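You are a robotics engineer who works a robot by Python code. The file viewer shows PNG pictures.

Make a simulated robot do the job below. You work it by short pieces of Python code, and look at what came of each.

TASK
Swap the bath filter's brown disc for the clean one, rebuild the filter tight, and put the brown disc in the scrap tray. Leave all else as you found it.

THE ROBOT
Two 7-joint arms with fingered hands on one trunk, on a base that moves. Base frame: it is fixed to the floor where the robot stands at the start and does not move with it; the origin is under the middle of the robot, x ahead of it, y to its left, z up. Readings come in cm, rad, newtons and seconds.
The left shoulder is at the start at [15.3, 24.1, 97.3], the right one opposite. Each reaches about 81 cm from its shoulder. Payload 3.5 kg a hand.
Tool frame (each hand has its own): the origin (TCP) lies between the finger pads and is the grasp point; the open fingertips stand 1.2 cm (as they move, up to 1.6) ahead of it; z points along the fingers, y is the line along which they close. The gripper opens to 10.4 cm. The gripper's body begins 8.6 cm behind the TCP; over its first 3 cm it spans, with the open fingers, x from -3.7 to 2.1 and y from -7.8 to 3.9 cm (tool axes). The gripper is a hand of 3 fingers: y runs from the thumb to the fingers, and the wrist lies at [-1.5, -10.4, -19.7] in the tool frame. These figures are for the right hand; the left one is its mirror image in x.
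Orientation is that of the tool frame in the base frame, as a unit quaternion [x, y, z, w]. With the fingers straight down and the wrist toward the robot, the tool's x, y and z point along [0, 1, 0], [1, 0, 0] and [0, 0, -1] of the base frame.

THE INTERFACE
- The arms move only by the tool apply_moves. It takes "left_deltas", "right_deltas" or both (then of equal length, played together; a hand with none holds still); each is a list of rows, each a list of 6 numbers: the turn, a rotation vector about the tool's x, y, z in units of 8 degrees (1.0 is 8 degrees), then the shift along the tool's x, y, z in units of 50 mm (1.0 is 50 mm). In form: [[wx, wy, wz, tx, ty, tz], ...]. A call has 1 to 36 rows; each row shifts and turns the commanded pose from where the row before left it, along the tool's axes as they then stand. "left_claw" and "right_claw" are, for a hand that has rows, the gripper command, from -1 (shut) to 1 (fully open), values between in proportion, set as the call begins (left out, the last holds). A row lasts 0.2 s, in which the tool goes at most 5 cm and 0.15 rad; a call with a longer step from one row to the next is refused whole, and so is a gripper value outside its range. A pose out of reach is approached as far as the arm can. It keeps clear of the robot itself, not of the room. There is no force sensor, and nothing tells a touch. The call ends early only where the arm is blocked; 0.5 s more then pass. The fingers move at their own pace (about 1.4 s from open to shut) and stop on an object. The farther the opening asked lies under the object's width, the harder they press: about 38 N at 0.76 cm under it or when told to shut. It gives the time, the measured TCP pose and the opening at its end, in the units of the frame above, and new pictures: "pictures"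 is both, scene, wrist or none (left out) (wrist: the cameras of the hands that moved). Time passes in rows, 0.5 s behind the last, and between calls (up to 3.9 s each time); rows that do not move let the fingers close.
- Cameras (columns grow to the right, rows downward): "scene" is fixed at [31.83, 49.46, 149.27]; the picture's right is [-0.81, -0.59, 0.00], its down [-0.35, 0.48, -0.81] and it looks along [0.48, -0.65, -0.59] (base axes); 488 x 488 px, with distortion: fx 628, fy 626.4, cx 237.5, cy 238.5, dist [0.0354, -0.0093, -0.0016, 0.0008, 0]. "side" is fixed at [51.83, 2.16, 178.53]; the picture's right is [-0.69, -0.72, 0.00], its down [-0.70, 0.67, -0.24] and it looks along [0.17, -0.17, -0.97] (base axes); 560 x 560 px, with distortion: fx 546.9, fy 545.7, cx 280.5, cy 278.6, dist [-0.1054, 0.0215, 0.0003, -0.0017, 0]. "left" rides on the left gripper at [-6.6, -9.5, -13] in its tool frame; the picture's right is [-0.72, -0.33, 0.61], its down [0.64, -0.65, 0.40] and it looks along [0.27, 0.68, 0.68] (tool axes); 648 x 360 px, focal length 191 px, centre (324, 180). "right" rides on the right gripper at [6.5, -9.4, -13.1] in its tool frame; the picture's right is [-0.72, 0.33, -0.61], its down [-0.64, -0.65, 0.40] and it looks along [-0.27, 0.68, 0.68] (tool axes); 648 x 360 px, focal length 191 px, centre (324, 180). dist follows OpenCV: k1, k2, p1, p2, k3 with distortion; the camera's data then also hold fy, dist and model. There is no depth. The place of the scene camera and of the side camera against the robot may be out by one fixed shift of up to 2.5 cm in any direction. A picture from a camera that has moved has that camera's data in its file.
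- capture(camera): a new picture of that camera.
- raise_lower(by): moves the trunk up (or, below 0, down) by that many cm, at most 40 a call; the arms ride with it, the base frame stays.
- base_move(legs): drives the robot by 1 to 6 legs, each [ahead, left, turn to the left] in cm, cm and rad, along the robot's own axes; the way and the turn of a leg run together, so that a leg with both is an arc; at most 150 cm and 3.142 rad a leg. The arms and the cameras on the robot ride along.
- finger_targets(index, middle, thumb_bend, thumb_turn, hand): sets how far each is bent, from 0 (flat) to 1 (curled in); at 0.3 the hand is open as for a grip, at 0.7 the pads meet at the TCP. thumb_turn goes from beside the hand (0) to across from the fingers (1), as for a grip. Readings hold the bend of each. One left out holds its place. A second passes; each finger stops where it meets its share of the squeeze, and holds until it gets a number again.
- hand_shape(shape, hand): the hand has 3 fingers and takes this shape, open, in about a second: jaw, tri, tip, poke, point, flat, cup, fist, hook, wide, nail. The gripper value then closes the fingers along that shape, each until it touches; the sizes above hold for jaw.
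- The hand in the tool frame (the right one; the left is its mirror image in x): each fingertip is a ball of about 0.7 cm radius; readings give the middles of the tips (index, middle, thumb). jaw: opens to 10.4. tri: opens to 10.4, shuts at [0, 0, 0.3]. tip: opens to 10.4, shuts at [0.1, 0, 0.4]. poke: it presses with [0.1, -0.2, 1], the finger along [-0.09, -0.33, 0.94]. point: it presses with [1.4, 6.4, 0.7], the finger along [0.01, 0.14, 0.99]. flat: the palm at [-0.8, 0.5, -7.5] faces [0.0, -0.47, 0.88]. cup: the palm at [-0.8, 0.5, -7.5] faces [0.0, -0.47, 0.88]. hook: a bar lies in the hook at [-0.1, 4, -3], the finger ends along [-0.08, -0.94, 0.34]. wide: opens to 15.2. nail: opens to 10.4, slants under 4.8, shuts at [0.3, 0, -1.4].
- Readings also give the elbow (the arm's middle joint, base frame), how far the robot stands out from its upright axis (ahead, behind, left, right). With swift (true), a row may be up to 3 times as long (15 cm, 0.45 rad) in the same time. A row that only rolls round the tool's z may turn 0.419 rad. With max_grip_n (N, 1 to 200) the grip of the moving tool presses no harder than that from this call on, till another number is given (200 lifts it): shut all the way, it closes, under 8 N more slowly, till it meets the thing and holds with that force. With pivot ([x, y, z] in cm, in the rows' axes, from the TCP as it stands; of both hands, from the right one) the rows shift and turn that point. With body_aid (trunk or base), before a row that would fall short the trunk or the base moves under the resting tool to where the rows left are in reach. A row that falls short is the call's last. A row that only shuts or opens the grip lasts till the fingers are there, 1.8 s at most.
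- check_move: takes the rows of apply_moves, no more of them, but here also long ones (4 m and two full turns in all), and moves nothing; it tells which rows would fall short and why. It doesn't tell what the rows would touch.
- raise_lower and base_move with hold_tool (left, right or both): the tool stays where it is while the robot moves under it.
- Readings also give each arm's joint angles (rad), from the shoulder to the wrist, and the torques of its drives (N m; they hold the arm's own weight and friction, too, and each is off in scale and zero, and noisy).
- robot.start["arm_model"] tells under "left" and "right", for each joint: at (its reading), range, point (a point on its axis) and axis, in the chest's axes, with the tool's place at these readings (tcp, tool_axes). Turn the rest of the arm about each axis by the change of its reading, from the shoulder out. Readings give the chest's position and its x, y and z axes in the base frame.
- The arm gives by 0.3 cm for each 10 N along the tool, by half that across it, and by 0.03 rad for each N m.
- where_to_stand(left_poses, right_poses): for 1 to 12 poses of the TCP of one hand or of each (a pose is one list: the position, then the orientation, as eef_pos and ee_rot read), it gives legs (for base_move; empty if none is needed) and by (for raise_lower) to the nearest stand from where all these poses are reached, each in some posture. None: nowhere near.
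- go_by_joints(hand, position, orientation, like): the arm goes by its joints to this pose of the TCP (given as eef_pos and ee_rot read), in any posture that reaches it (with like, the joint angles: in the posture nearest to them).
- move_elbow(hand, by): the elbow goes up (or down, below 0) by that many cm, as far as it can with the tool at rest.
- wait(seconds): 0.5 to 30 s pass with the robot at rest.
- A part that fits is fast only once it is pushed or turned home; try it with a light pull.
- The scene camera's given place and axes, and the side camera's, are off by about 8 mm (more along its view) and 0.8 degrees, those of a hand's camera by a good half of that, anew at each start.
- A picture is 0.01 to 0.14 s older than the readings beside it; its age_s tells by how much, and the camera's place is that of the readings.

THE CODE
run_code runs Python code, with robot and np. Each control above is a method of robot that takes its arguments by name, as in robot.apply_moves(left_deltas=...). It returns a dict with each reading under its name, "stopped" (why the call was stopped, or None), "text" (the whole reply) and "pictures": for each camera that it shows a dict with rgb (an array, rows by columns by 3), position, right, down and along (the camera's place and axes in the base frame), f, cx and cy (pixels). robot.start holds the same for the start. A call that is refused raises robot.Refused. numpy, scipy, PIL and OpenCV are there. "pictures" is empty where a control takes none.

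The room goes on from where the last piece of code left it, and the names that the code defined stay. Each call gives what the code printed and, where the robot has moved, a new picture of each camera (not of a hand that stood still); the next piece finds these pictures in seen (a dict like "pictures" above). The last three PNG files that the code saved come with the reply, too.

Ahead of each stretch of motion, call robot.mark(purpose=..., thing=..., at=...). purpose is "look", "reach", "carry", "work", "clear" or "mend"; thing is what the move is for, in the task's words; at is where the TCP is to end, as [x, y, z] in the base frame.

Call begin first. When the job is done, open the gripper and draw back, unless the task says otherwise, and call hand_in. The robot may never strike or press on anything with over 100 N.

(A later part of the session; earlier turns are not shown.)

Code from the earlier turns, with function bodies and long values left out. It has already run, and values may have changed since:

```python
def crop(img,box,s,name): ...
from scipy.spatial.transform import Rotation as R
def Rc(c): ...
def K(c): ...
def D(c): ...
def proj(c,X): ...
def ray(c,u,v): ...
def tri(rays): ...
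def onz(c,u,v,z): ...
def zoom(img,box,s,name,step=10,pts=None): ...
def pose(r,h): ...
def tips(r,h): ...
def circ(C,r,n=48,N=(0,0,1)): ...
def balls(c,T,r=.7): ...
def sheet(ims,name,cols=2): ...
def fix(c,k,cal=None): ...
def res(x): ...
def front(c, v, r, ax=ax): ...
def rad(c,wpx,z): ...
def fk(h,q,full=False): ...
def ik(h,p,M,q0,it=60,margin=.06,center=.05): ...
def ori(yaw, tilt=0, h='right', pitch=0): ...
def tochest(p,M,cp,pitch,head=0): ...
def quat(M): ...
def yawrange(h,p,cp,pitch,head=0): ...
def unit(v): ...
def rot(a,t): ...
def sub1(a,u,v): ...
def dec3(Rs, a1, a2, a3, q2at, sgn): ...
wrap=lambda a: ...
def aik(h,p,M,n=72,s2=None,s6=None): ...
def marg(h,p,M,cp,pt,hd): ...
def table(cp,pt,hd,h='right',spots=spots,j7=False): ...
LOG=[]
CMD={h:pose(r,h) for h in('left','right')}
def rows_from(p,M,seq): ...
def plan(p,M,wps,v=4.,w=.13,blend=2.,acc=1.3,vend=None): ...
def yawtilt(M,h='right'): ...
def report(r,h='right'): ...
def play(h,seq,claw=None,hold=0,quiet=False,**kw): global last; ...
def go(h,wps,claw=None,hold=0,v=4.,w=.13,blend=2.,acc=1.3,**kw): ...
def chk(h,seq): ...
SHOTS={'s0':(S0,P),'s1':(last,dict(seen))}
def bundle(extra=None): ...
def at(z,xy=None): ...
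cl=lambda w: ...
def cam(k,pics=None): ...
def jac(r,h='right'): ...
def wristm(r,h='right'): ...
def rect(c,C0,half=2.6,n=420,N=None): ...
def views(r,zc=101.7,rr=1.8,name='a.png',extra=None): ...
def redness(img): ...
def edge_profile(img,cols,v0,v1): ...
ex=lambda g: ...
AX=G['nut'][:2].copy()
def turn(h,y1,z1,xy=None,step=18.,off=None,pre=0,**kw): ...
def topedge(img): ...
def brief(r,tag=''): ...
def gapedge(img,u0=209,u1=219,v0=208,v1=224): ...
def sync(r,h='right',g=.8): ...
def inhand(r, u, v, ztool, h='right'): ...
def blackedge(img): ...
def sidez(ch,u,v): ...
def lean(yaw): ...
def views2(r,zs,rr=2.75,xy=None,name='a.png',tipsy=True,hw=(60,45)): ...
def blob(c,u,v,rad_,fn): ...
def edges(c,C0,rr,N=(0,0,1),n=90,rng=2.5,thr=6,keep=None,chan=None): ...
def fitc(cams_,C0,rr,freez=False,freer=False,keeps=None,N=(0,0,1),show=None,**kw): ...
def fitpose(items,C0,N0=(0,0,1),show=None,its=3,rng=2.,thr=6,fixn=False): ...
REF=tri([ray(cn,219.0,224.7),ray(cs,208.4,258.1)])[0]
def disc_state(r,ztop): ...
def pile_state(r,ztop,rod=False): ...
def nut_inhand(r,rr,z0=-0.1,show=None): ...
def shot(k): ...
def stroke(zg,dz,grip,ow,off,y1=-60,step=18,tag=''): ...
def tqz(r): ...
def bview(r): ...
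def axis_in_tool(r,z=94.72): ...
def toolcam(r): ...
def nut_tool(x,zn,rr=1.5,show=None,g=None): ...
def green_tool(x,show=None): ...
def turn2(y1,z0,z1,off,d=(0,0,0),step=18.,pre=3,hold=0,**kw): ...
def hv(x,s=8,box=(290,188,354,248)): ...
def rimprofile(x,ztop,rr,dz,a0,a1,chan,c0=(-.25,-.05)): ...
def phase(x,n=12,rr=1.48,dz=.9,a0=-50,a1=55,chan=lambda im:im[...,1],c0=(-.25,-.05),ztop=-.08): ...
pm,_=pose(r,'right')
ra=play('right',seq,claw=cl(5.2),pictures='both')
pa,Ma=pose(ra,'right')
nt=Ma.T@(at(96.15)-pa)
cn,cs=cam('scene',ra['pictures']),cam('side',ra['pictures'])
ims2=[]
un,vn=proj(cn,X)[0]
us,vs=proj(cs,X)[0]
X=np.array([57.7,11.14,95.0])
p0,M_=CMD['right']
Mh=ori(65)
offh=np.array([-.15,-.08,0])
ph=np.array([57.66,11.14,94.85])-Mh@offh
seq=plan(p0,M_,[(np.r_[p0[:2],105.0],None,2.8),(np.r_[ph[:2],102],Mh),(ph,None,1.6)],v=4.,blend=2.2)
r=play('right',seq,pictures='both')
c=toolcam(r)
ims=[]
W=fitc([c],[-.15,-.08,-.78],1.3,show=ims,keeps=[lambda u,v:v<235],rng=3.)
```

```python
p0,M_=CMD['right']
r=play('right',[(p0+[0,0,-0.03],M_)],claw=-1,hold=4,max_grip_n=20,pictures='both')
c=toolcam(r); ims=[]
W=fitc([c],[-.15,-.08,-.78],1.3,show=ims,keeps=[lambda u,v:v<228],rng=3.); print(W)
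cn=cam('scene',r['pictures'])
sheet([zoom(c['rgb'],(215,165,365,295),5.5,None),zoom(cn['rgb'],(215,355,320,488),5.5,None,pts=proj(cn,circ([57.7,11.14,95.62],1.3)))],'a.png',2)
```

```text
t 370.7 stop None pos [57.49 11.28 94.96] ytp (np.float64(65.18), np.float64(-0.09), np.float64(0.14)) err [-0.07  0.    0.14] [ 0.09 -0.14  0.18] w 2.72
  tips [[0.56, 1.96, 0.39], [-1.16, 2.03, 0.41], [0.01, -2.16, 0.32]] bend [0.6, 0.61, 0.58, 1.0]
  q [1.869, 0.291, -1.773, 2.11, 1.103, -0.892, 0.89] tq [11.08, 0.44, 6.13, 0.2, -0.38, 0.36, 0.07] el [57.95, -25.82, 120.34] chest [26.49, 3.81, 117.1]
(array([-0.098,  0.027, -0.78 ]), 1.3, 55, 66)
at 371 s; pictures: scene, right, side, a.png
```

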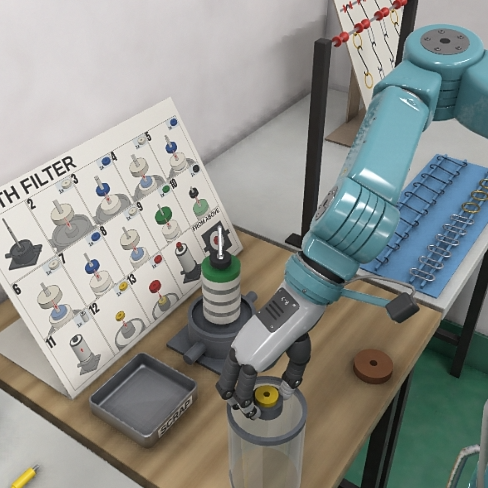

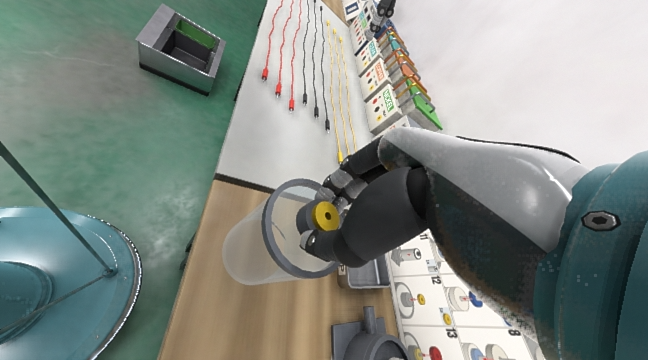

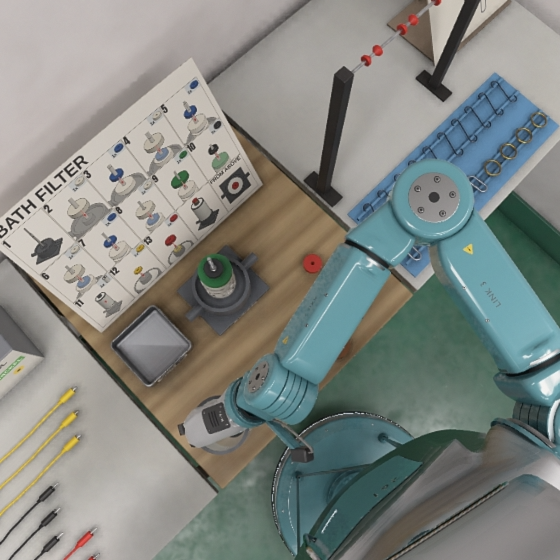

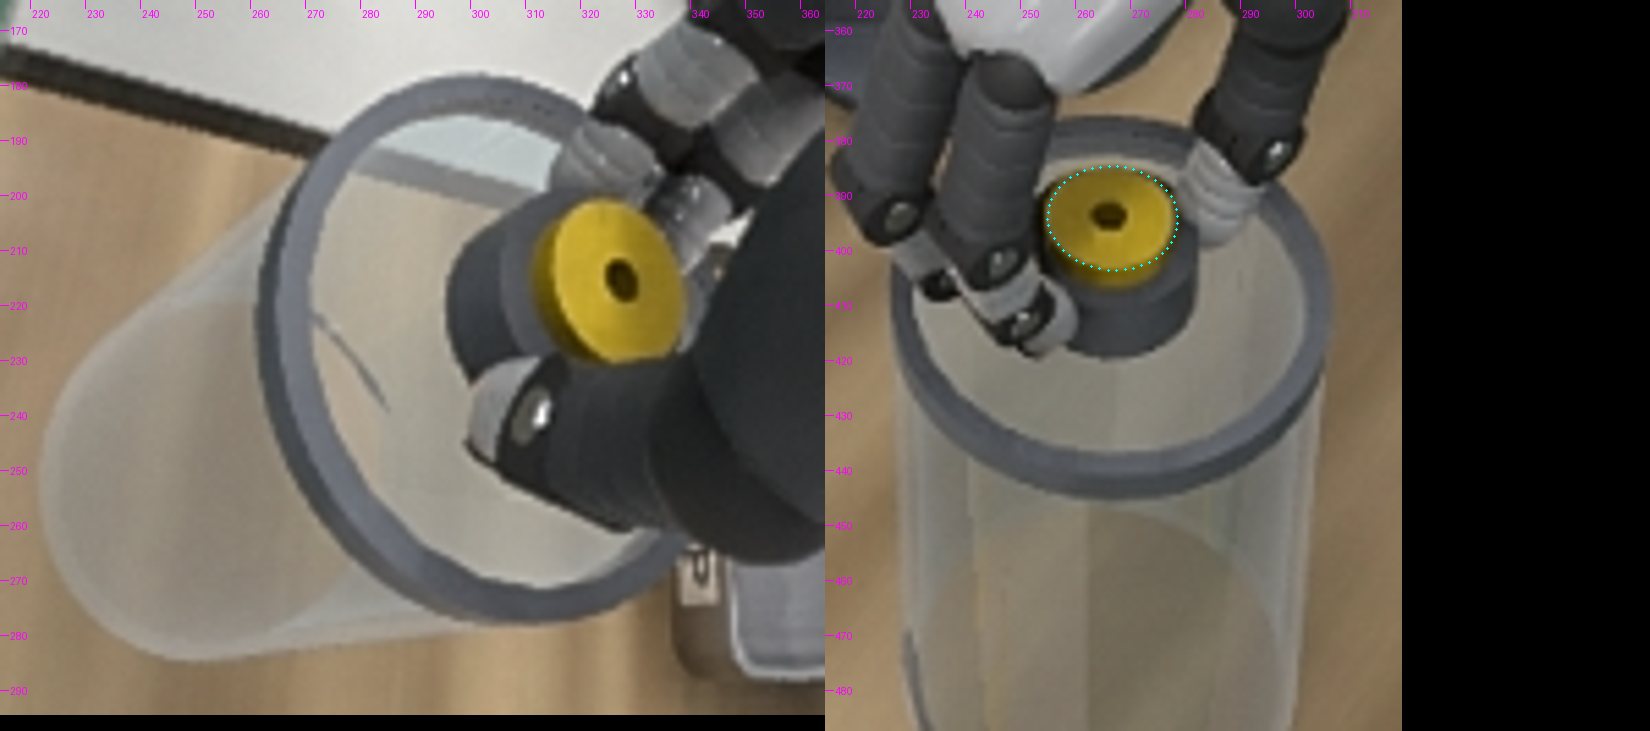

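```python
p0,M_=CMD['right']; M1=ori(45); offh=np.array([-.12,-.03,0]); p1=at(112.0)-M1@offh
robot.mark(purpose='carry',thing='filter housing with its washer onto the filter',at=[float(p1[0]),float(p1[1]),99.3])
seq=plan(p0,M_,[(np.r_[p0[:2],101],None,2.5),(np.array([66,4.2,119.3]),ori(55)),(np.r_[p1[:2],120.0],M1),(p1,None,2.0)],v=3.8,blend=2.2,acc=1.0)
chk('right',seq)
for p,M in seq: print(p.round(1),np.round(yawtilt(M),0),'dist',np.hypot(*(p[:2]-AX)).round(1),'bottom',(p[2]-14.75).round(1))
r=play('right',seq,pictures='both')
r['pictures'].update(robot.capture(camera='side')['pictures'])
c=toolcam(r); cn=cam('scene',r['pictures'])
sheet([zoom(c['rgb'],(215,165,365,295),5.5,None),zoom(cn['rgb'],(160,130,280,340),4,None,pts=np.vstack([proj(cn,circ(at(z),rr_)) for z,rr_ in((112.78,1.3),(110.7,4.4),(97.3,4.3))]))],'a.png',2)
```

```text
19 every row is in reach
right fingertips at the last pose, as now bent (base frame): [[77.2, -2.8, 111.7], [78.4, -4.0, 111.7], [74.6, -6.2, 111.7]]
[57.6 11.3 95.6] [65.  0.  0.] dist 24.6 bottom 80.8
[57.6 11.3 97.2] [65.  0.  0.] dist 24.6 bottom 82.5
[57.6 11.3 99.5] [65.  0.  0.] dist 24.6 bottom 84.8
[ 58.   10.9 101.8] [64.  0.  0.] dist 24.0 bottom 87.1
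[ 59.2   9.9 104.6] [63.  0.  0.] dist 22.4 bottom 89.8
[ 60.6   8.7 107.7] [61.  0.  0.] dist 20.6 bottom 92.9
[ 62.1   7.5 110.8] [60.  0.  0.] dist 18.7 bottom 96.1
[ 63.5   6.3 113.9] [58.  0.  0.] dist 16.8 bottom 99.2
[ 64.9   5.1 117. ] [56.  0.  0.] dist 15.0 bottom 102.3
[ 66.8   3.5 119.2] [54.  0.  0.] dist 12.5 bottom 104.5
[ 69.5   1.2 119.5] [52.  0.  0.] dist 9.0 bottom 104.8
[ 72.2  -1.1 119.7] [49.  0.  0.] dist 5.4 bottom 105.0
[ 74.6  -3.2 119.9] [47.  0.  0.] dist 2.2 bottom 105.1
[ 75.9  -4.2 119.3] [45.  0.  0.] dist 0.6 bottom 104.6
[ 76.2  -4.5 117.9] [45.  0.  0.] dist 0.1 bottom 103.2
[ 76.2  -4.5 116. ] [45.  0.  0.] dist 0.1 bottom 101.3
[ 76.2  -4.5 114.1] [45.  0.  0.] dist 0.1 bottom 99.4
[ 76.2  -4.5 112.6] [45.  0.  0.] dist 0.1 bottom 97.8
[ 76.2  -4.5 112. ] [45.  0.  0.] dist 0.1 bottom 97.2
t 374.9 stop None pos [ 76.2   -4.63 111.94] ytp (np.float64(45.08), np.float64(-0.11), np.float64(0.04)) err [-0.03 -0.08 -0.06] [-0.04 -0.11  0.08] w 2.65
  tips [[0.56, 1.96, 0.39], [-1.16, 2.03, 0.41], [0.01, -2.16, 0.32]] bend [0.6, 0.6, 0.58, 1.0]
  q [2.075, 0.606, -1.571, 1.599, 1.707, -1.129, 0.255] tq [13.46, -1.4, 7.05, -1.25, -0.1, 0.73, 0.05] el [53.31, -34.93, 125.79] chest [26.42, 4.07, 117.09]
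at 375 s; pictures: scene, right, side, a.png
```

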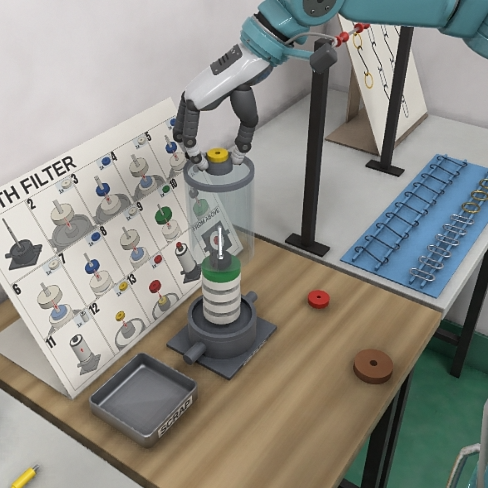

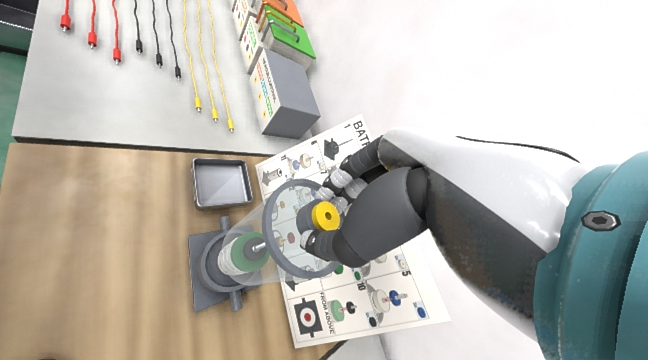

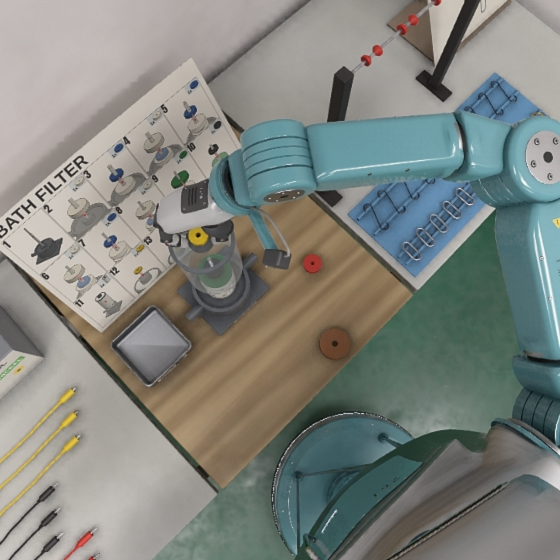

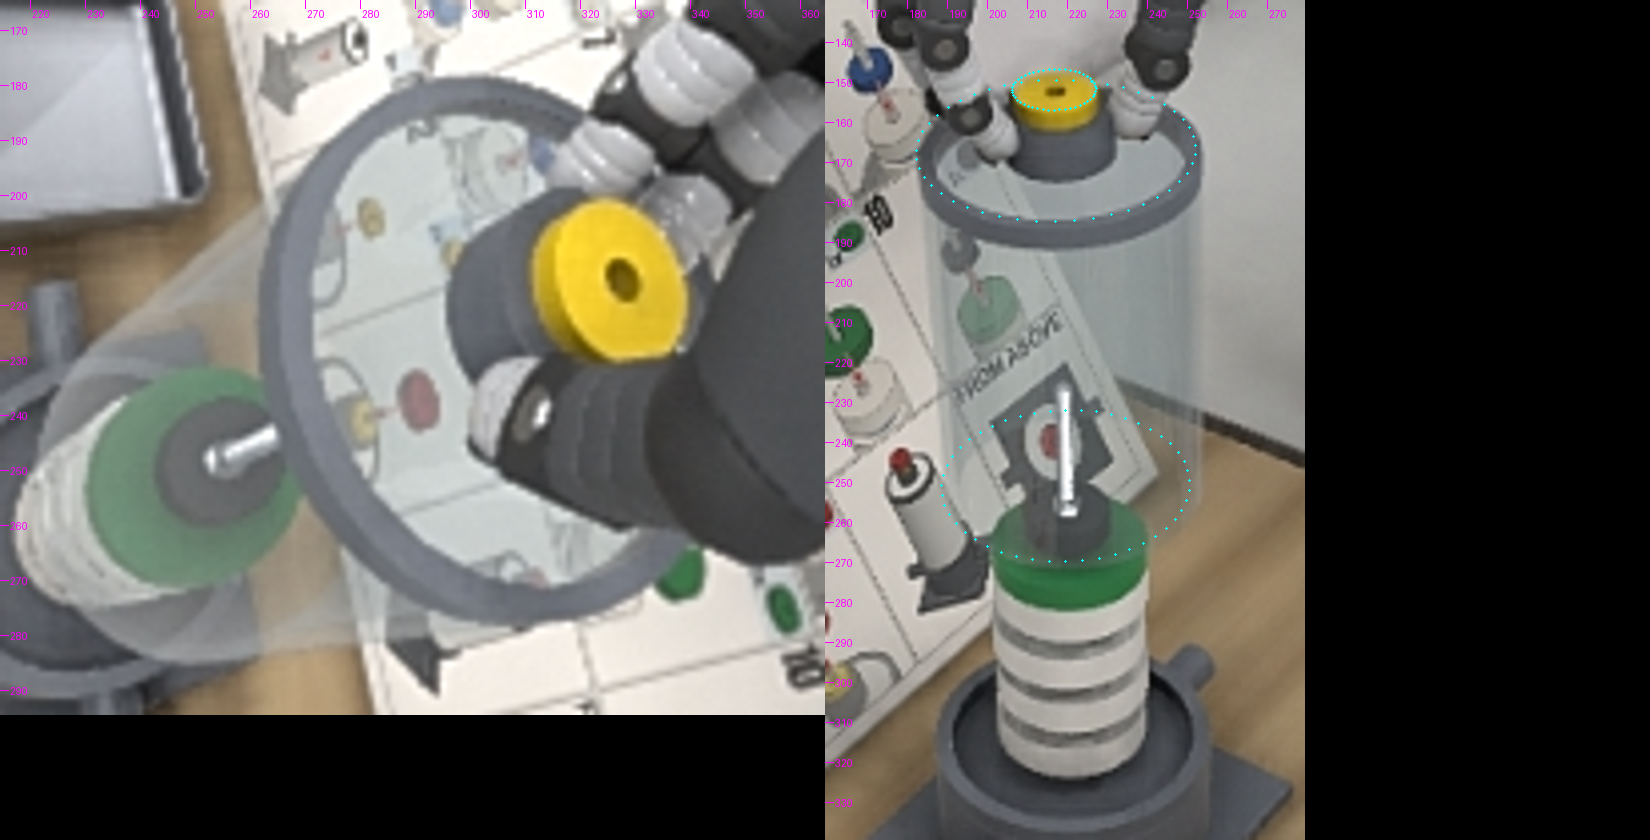

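```python
SHOTS['H1']=r['pictures']
cn0,cs0=cam('scene',ra['pictures']),cam('side',ra['pictures']); ims=[]
X=np.array([57.65,11.14,93.55]); un,vn=proj(cn0,X)[0]
print('ring top outer',fitc([cn0,cs0],X,4.45,freez=True,freer=True,keeps=[lambda u,v:v<vn-5,lambda u,v:u<215],show=ims,rng=3))
print('ring bottom outer',fitc([cn0,cs0],X-[0,0,.8],4.45,freez=True,freer=True,keeps=[lambda u,v:v>vn+15,lambda u,v:u>225],show=ims,rng=3))
print('ring top inner',fitc([cn0,cs0],X,3.95,freez=True,freer=True,keeps=[lambda u,v:v>vn+5,lambda u,v:u>225],show=ims,rng=3))
sheet(ims,'a.png',3)
rb=LOG[-3][2]; print(rb['clock'])
c=toolcam(rb); ims=[]
print('tube bottom (hand, on bench)',fitc([c],[-.1,-.05,14.7],4.3,freez=False,freer=True,keeps=[lambda u,v:u<250],show=ims,rng=3,thr=3))
c=toolcam(r)
print('tube bottom (hand, now)',fitc([c],[-.1,-.05,14.7],4.3,freez=False,freer=True,keeps=[lambda u,v:u<255],show=ims,rng=3,thr=3))
sheet(ims,'b.png',2)
cs=cam('side',r['pictures']); zoom(cs['rgb'],(165,215,255,320),9,'c.png',pts=np.vstack([proj(cs,circ(at(z),rr_)) for z,rr_ in((112.78,1.3),(110.7,4.45),(97.3,4.3))]))
```

```text
ring top outer (array([57.666, 11.11 , 93.514]), 4.512, 72, 72)
ring bottom outer (array([57.662, 11.102, 92.722]), 4.51, 55, 56)
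ring top inner (array([57.663, 11.106, 93.51 ]), 4.002, 68, 68)
368.7
tube bottom (hand, on bench) (array([-0.069, -0.108, 14.7  ]), 4.458, 34, 37)
tube bottom (hand, now) (array([ 0.021, -0.169, 14.7  ]), 4.46, 27, 36)
at 375 s; pictures: a.png, b.png, c.png
```

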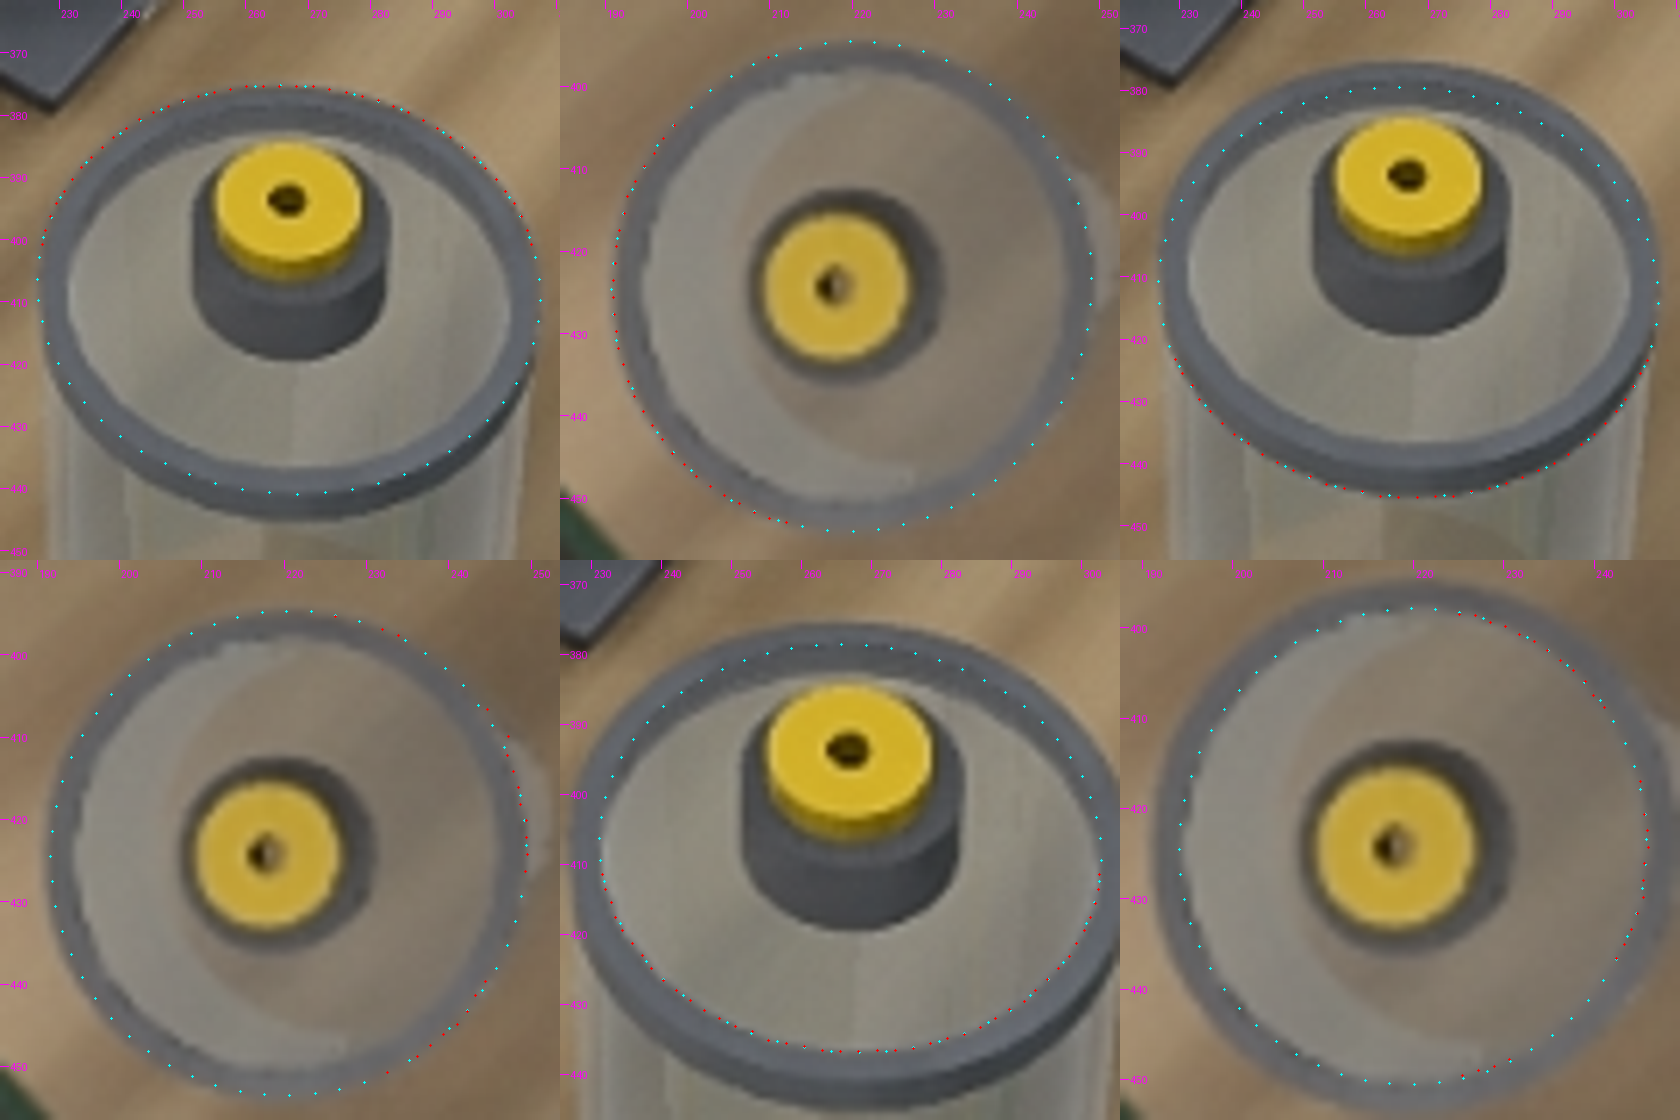

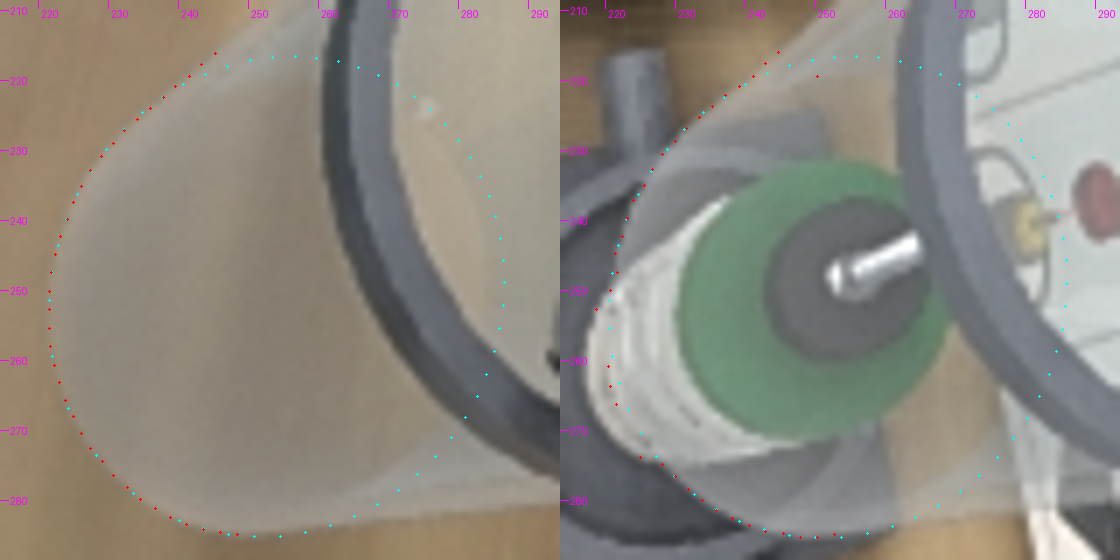

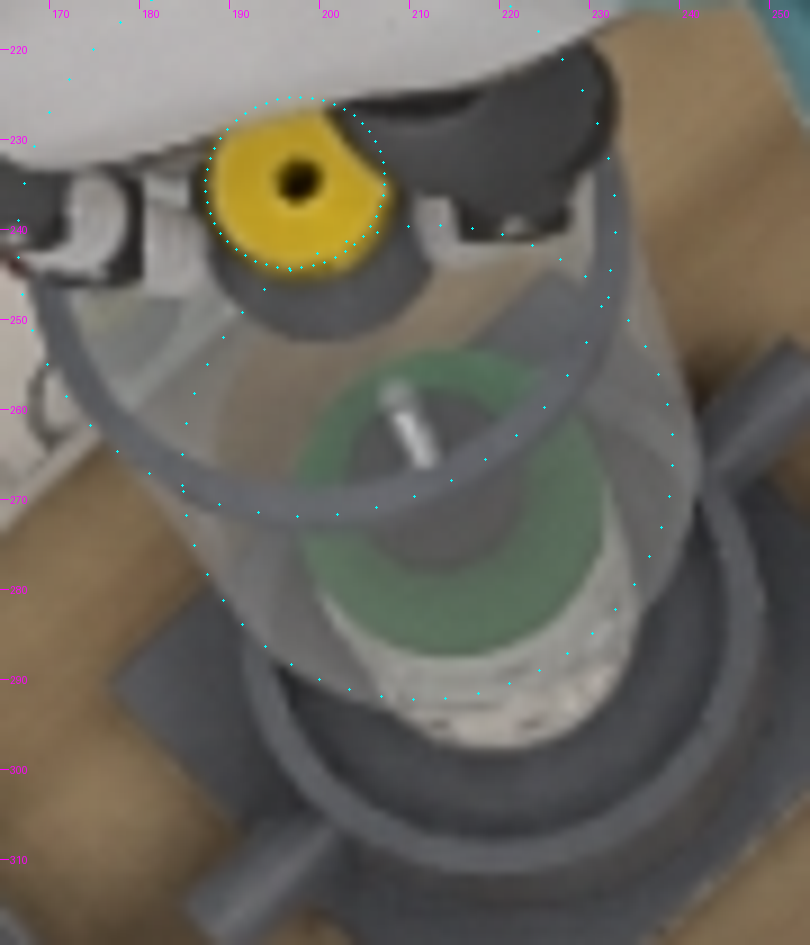

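```python
def housing_state(r,zl,bottom=True):
    cn,cs=[cam(k,r['pictures']) for k in('scene','side')]; ims=[]; X=at(zl)
    un,vn=proj(cn,X)[0]; us,vs=proj(cs,X)[0]; ub,vb=proj(cs,X-[0,0,13.36])[0]; unb,vnb=proj(cn,X-[0,0,13.36])[0]
    it=[(cn,0,4.51,lambda u,v:v<vn and abs(u-un)>27),(cn,0,4.0,lambda u,v:v>vn+4),(cn,-.8,4.51,lambda u,v:v>vn+10),(cn,0,1.78,lambda u,v:v>vn+3 and u>un-7),
        (cs,0,4.0,lambda u,v:v>vs+10),(cs,-.8,4.51,lambda u,v:v>vs+12),(cs,0,1.78,lambda u,v:v>vs+4)]
    if bottom: it+=[(cs,-13.36,4.47,lambda u,v:v>vb+2),(cn,-13.36,4.47,lambda u,v:v>vnb)]
    A=fitpose(it,X,show=None,rng=2.5,thr=4); C,N=A
    print('  hub hole off',(C[:2]-REF[:2]).round(2),'bottom off',((C-13.36*N)[:2]-REF[:2]).round(2))
    uw,vw=proj(cn,C+2.11*N)[0]; usw,vsw=proj(cs,C+2.11*N)[0]
    W=fitc([cn,cs],C+2.11*N,1.3,freez=True,keeps=[lambda u,v:v<vw and abs(u-uw)>4,lambda u,v:u<usw-3 and v>vsw-3],show=ims); print('  washer',W,'off',(W[0][:2]-REF[:2]).round(2))
    Hh=fitc([cn,cs],W[0],.335,freez=True,rng=1.3); print('  washer hole',Hh,'off',(Hh[0][:2]-REF[:2]).round(2))
    pts=lambda c:np.vstack([proj(c,circ(C+dz*N,rr_,48,N)) for dz,rr_ in((0,4.51),(-.8,4.51),(0,1.78),(2.11,1.3),(-13.36,4.47))])
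    sheet([zoom(cn['rgb'],(int(un-45),int(vn-30),int(un+45),int(vnb+30)),6,None,pts=pts(cn)),zoom(cs['rgb'],(int(us-40),int(vs-35),int(us+50),int(vb+40)),8,None,pts=pts(cs))],'a.png',2)
    return C,N,W[0]
C,N,W=housing_state(r,110.65)
```

```text
centre [ 76.23  -4.77 110.48] off axis [-0.07 -0.11] tilt h,y deg [-0.3  0.7] inliers 266 281
  hub hole off [-0.05 -0.12] bottom off [-0.22 -0.18]
  washer (array([ 76.291,  -4.725, 112.632]), 1.3, 55, 57) off [ 0.01 -0.08]
  washer hole (array([ 76.305,  -4.72 , 112.654]), 0.335, 180, 180) off [ 0.02 -0.07]
at 375 s; pictures: a.png
```

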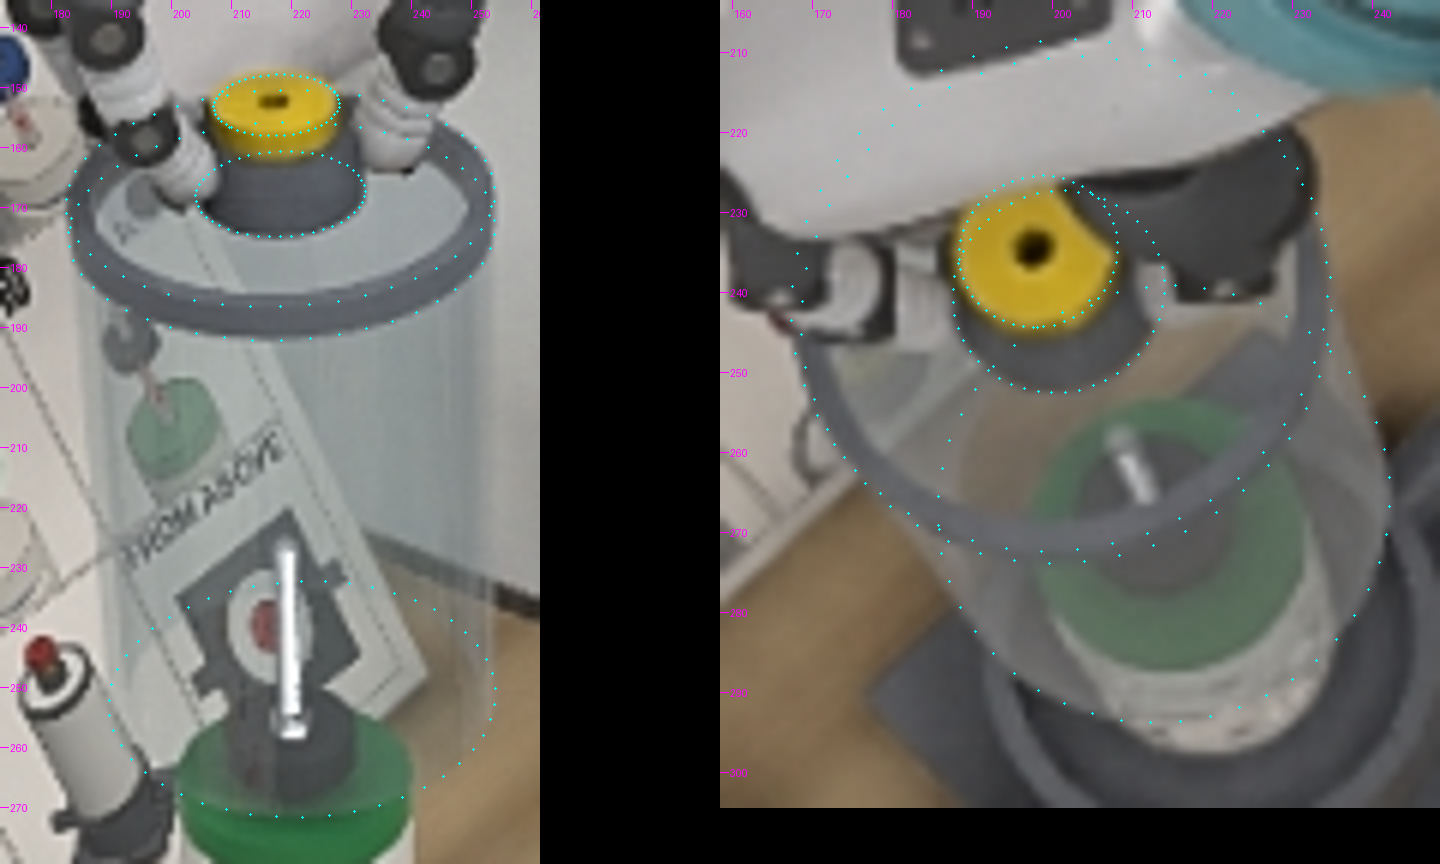

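```python
S0={'pictures':robot.start['pictures']}; print(S0['pictures'].keys())
C0,N0,W0=housing_state(S0,98.05,bottom=False)
cn,cs=cam('scene',S0['pictures']),cam('side',S0['pictures']); ims=[]
X=at(85.0); un,vn=proj(cn,X)[0]; us,vs=proj(cs,X)[0]
cn1,cs1=cam('scene',ra['pictures']),cam('side',ra['pictures'])
print('base rim inner',fitc([cn1,cs1],X,4.6,freez=True,freer=True,keeps=[lambda u,v:v>vn-3,lambda u,v:v>vs+3],show=ims,rng=3))
ims.append(zoom(cn['rgb'],(180,285,262,355),7,None)); ims.append(zoom(cn1['rgb'],(180,285,262,355),7,None))
sheet(ims,'b.png',2)
```

```text
dict_keys(['scene', 'right', 'left', 'side'])
centre [76.29 -4.65 97.99] off axis [-0.01  0.01] tilt h,y deg [-0.2 -0. ] inliers 147 162
  hub hole off [0.01 0.  ] bottom off [-0.02  0.04]
  washer (array([76.445, -4.269, 99.855]), 1.3, 22, 33) off [0.16 0.38]
  washer hole (array([76.405, -4.343, 99.559]), 0.335, 52, 61) off [0.12 0.31]
base rim inner (array([76.26 , -4.6  , 85.482]), 4.52, 80, 80)
at 375 s; pictures: a.png, b.png
```

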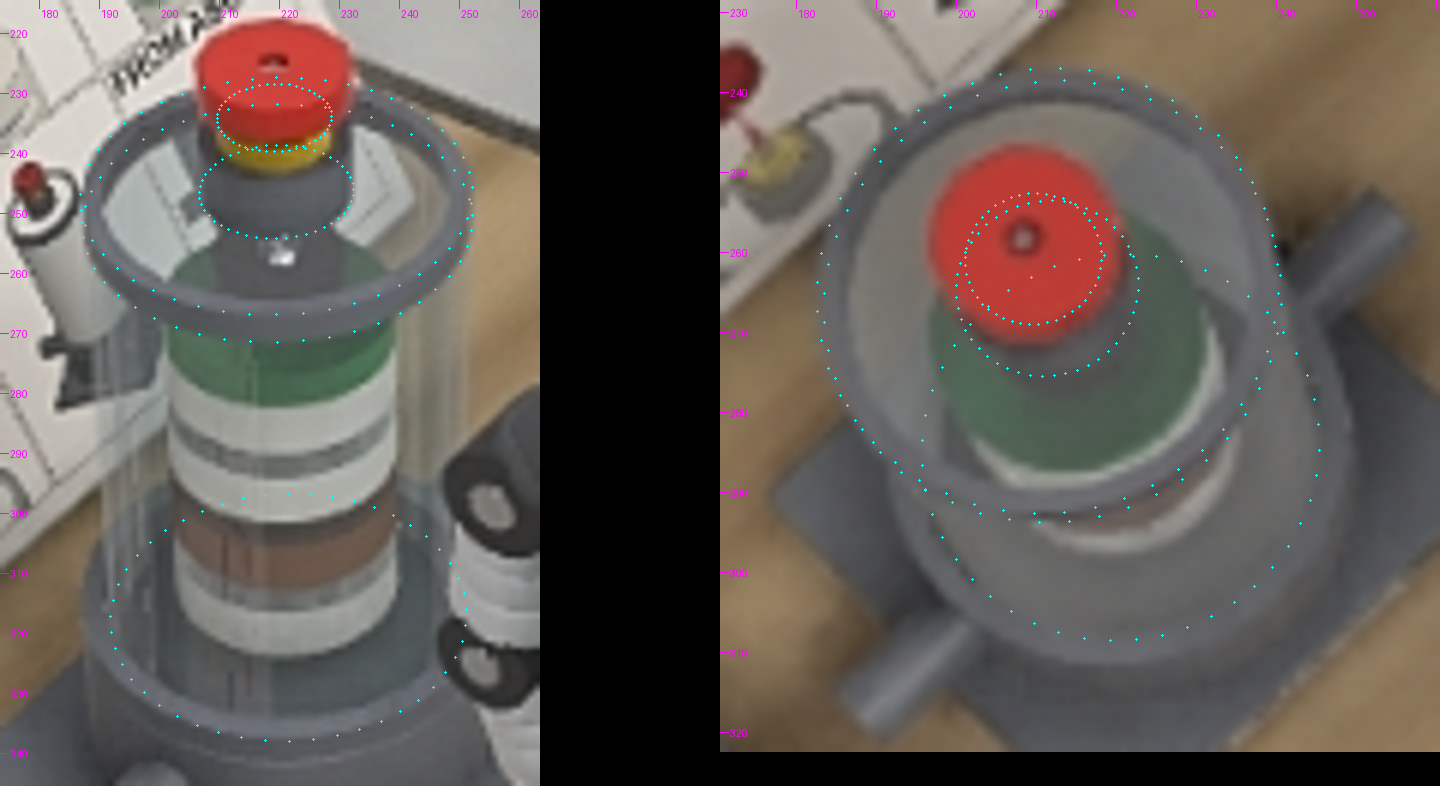

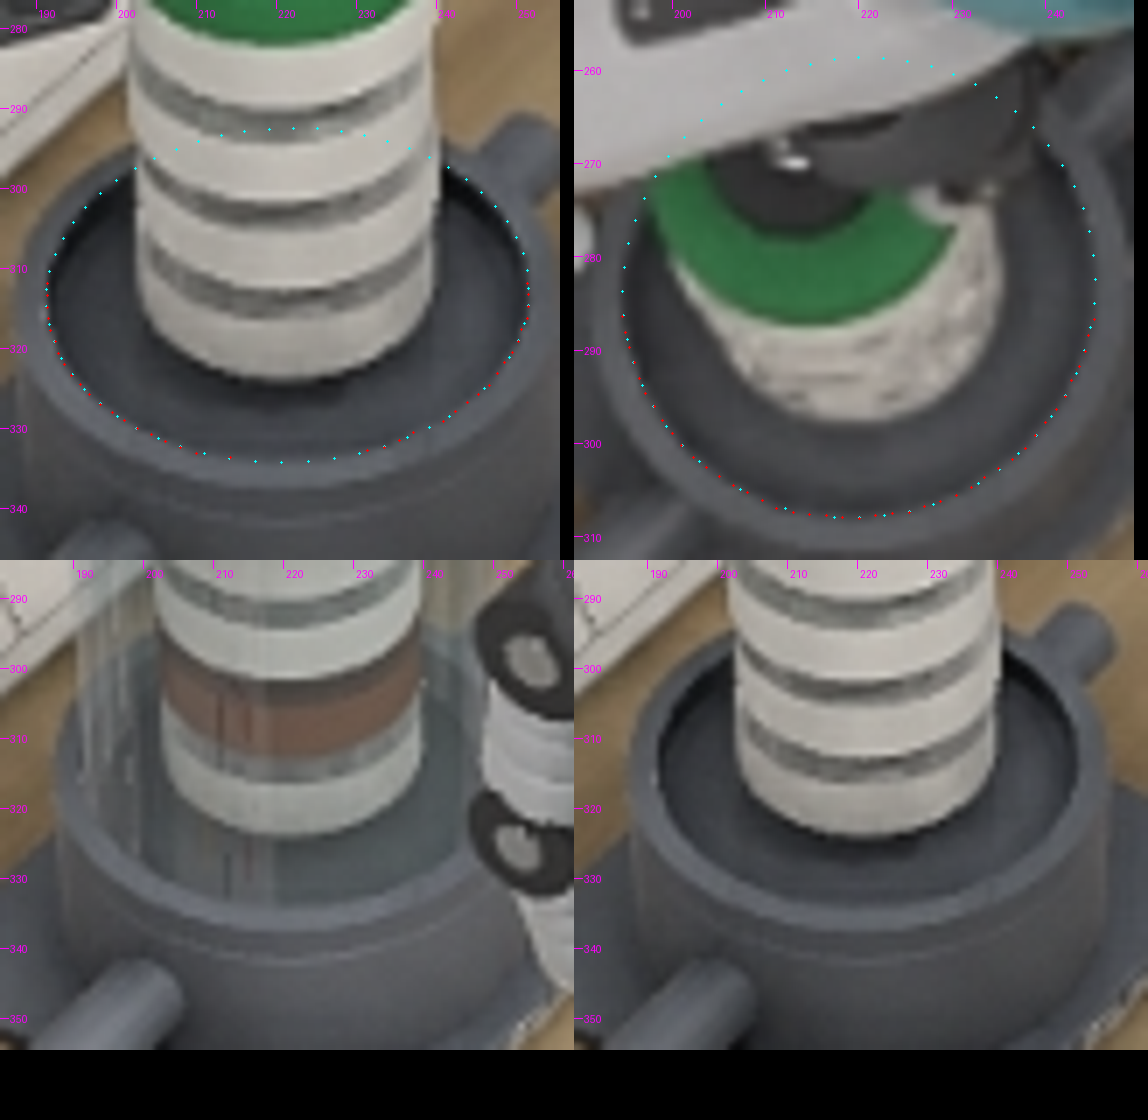

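```python
def level(C,N,dxy,g=1.):
    p0,M_=CMD['right']; Rl=R.from_rotvec(np.cross(N,[0,0,1.])*g).as_matrix()
    return C+Rl@(p0-C)+np.r_[dxy,0],Rl@M_
p1,M1=level(C,N,REF[:2]-C[:2]+[0,0.0],1.0)
dz=102.75-C[2]
r=go('right',[(p1+[0,0,-1.2],M1,1.2),(p1+[0,0,dz],None,1.6)],v=1.6,blend=.5,acc=.6,pictures='both')
r['pictures'].update(robot.capture(camera='side')['pictures'])
C,N,W=housing_state(r,102.75)
c=toolcam(r); zoom(c['rgb'],(215,165,365,295),7,'b.png')
```

```text
t 376.8 stop None pos [ 76.18  -4.44 104.22] ytp (np.float64(45.08), np.float64(-0.12), np.float64(0.92)) err [-0.08 -0.   -0.05] [0.29 0.01 0.08] w 2.68
  tips [[0.56, 1.96, 0.39], [-1.16, 2.03, 0.41], [0.01, -2.16, 0.32]] bend [0.6, 0.6, 0.58, 1.0]
  q [1.951, 0.646, -1.646, 1.71, 1.552, -0.974, 0.333] tq [13.91, -1.12, 7.26, -0.47, -0.12, 0.71, 0.1] el [53.56, -35.91, 122.4] chest [26.4, 4.08, 117.14]
centre [ 76.23  -4.51 102.81] off axis [-0.07  0.14] tilt h,y deg [-0.6 -0. ] inliers 242 265
  hub hole off [-0.05  0.13] bottom off [-0.14  0.25]
  washer (array([ 76.283,  -4.495, 104.954]), 1.3, 45, 57) off [0.   0.15]
  washer hole (array([ 76.32 ,  -4.524, 104.959]), 0.335, 165, 175) off [0.04 0.12]
at 377 s; pictures: scene, right, side, a.png, b.png
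```

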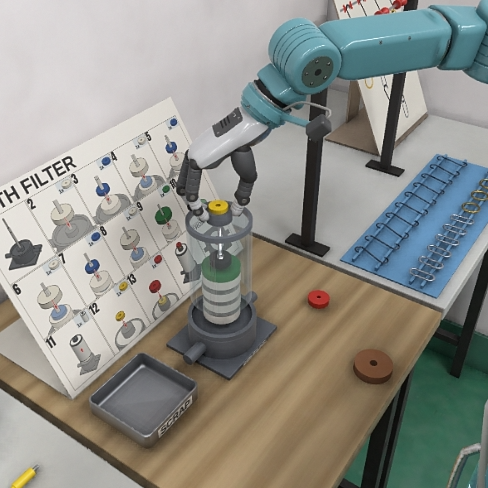

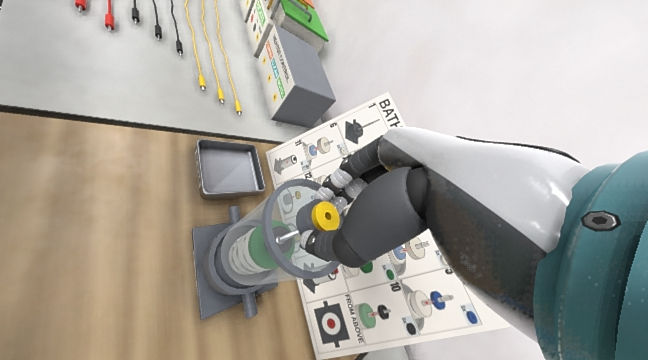

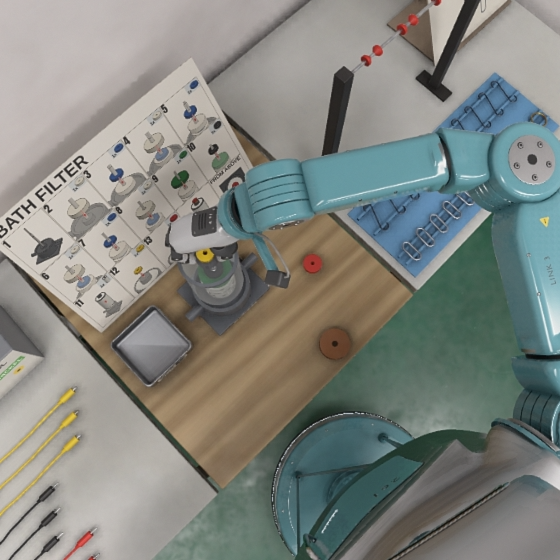

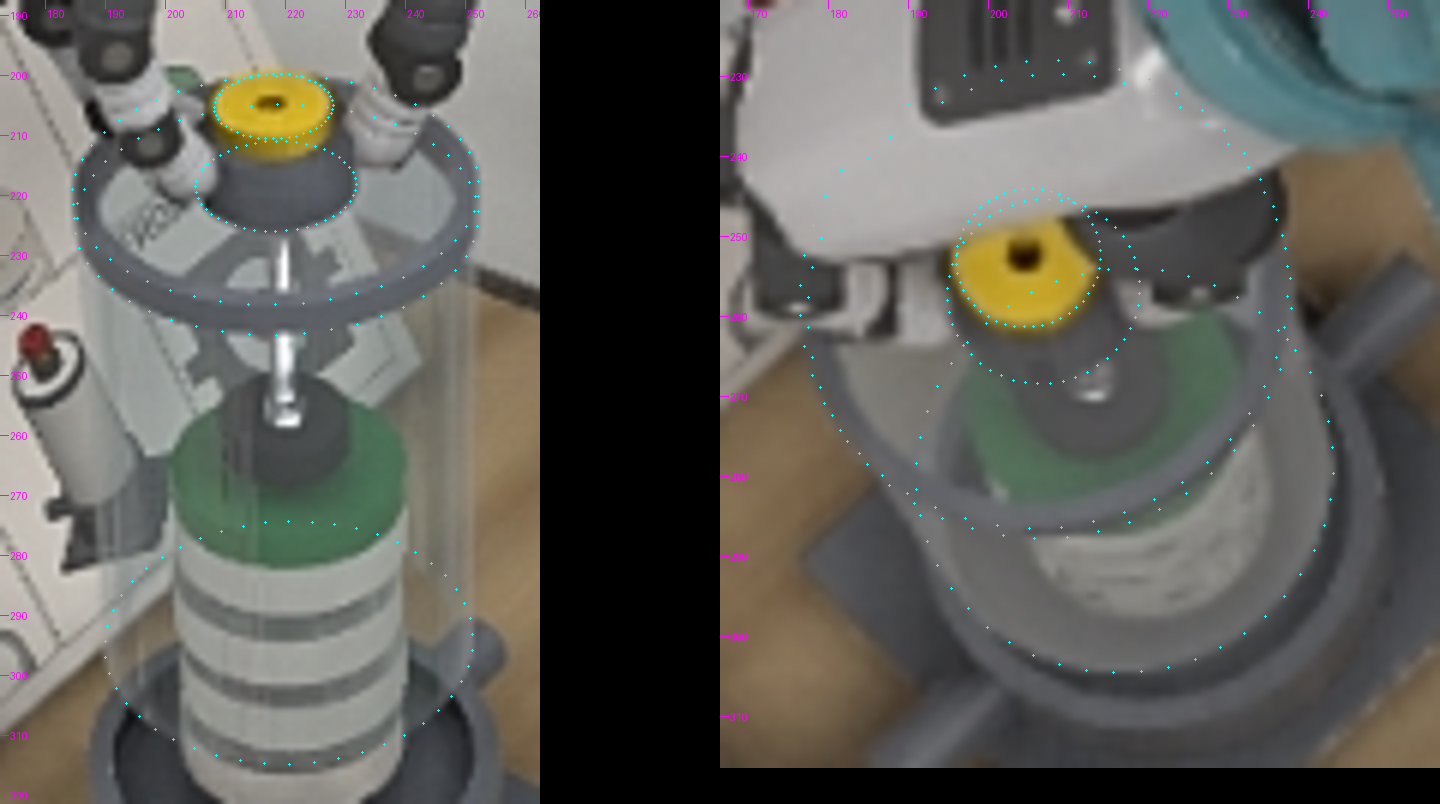

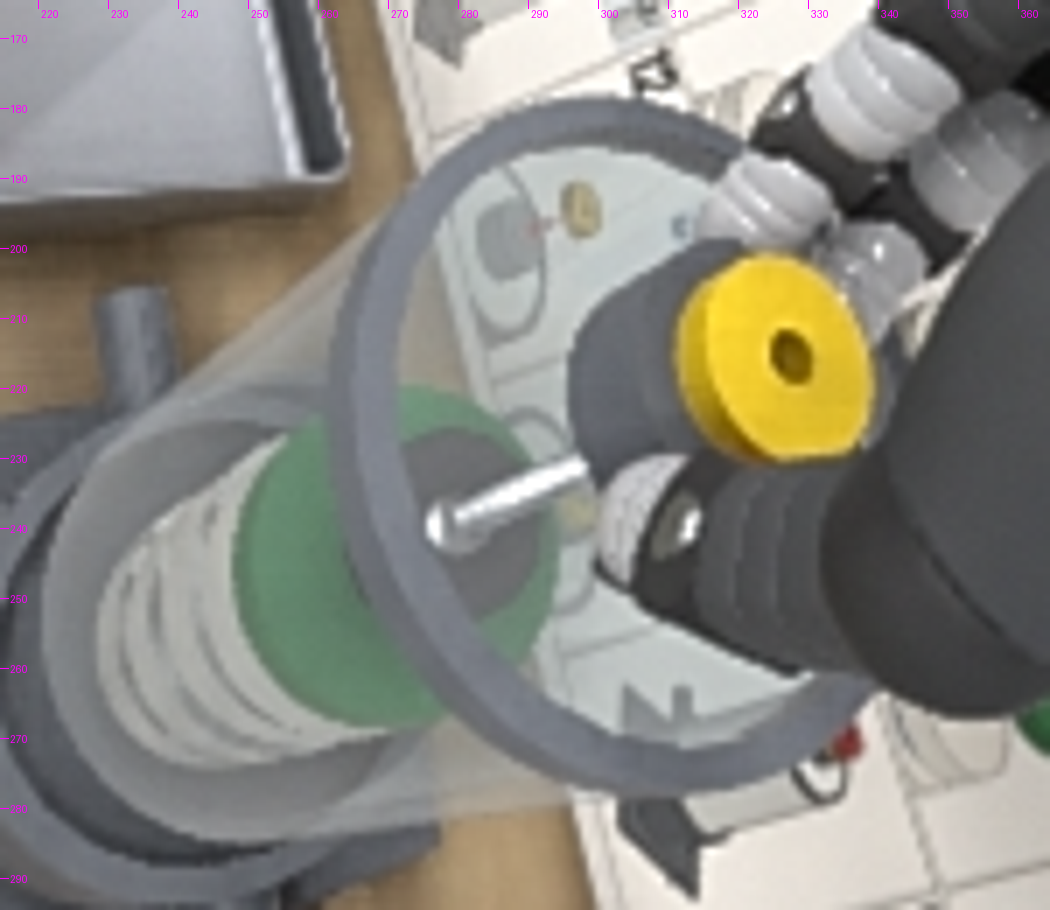

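```python
p1,M1=level(C,N,[0.04,-0.135],0.7)
zs=-np.cumsum([.05,.2,.25,.25,.25,.25,.25,.2])
r=play('right',[(p1+[0,0,z],M1) for z in zs],pictures='both')
brief(r)
r['pictures'].update(robot.capture(camera='side')['pictures'])
C,N,W=housing_state(r,102.81+zs[-1])
c=toolcam(r); zoom(c['rgb'],(215,165,365,295),7,'b.png')
```

```text
t 379.0 stop None pos [ 76.42  -4.66 102.68] ytp (np.float64(44.98), np.float64(-0.72), np.float64(0.67)) err [ 0.12 -0.1   0.11] [ 0.03  0.01 -0.03] w 2.63
  tips [[0.56, 1.96, 0.39], [-1.07, 1.91, 0.4], [0.13, -2.32, 0.34]] bend [0.6, 0.61, 0.58, 1.0]
  q [1.923, 0.651, -1.66, 1.721, 1.511, -0.953, 0.344] tq [13.48, -0.29, 7.11, -0.4, -0.26, 0.8, 0.1] el [53.73, -36.14, 121.54] chest [26.4, 4.08, 117.14]
 t 379.0 z 102.68 err [ 0.12 -0.1   0.11] yaw 44.98 w 2.63 m [-0.88 -0.02  0.14] tq1 13.48 [[0.56, 1.96, 0.39], [-1.07, 1.91, 0.4], [0.13, -2.32, 0.34]]
centre [ 76.35  -4.7  101.19] off axis [ 0.05 -0.05] tilt h,y deg [-0. -0.] inliers 234 253
  hub hole off [ 0.07 -0.05] bottom off [ 0.07 -0.04]
  washer (array([ 76.397,  -4.669, 103.349]), 1.3, 45, 58) off [ 0.12 -0.02]
  washer hole (array([ 76.438,  -4.699, 103.33 ]), 0.335, 157, 162) off [ 0.16 -0.05]
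at 379 s; pictures: scene, right, side, a.png, b.png
```

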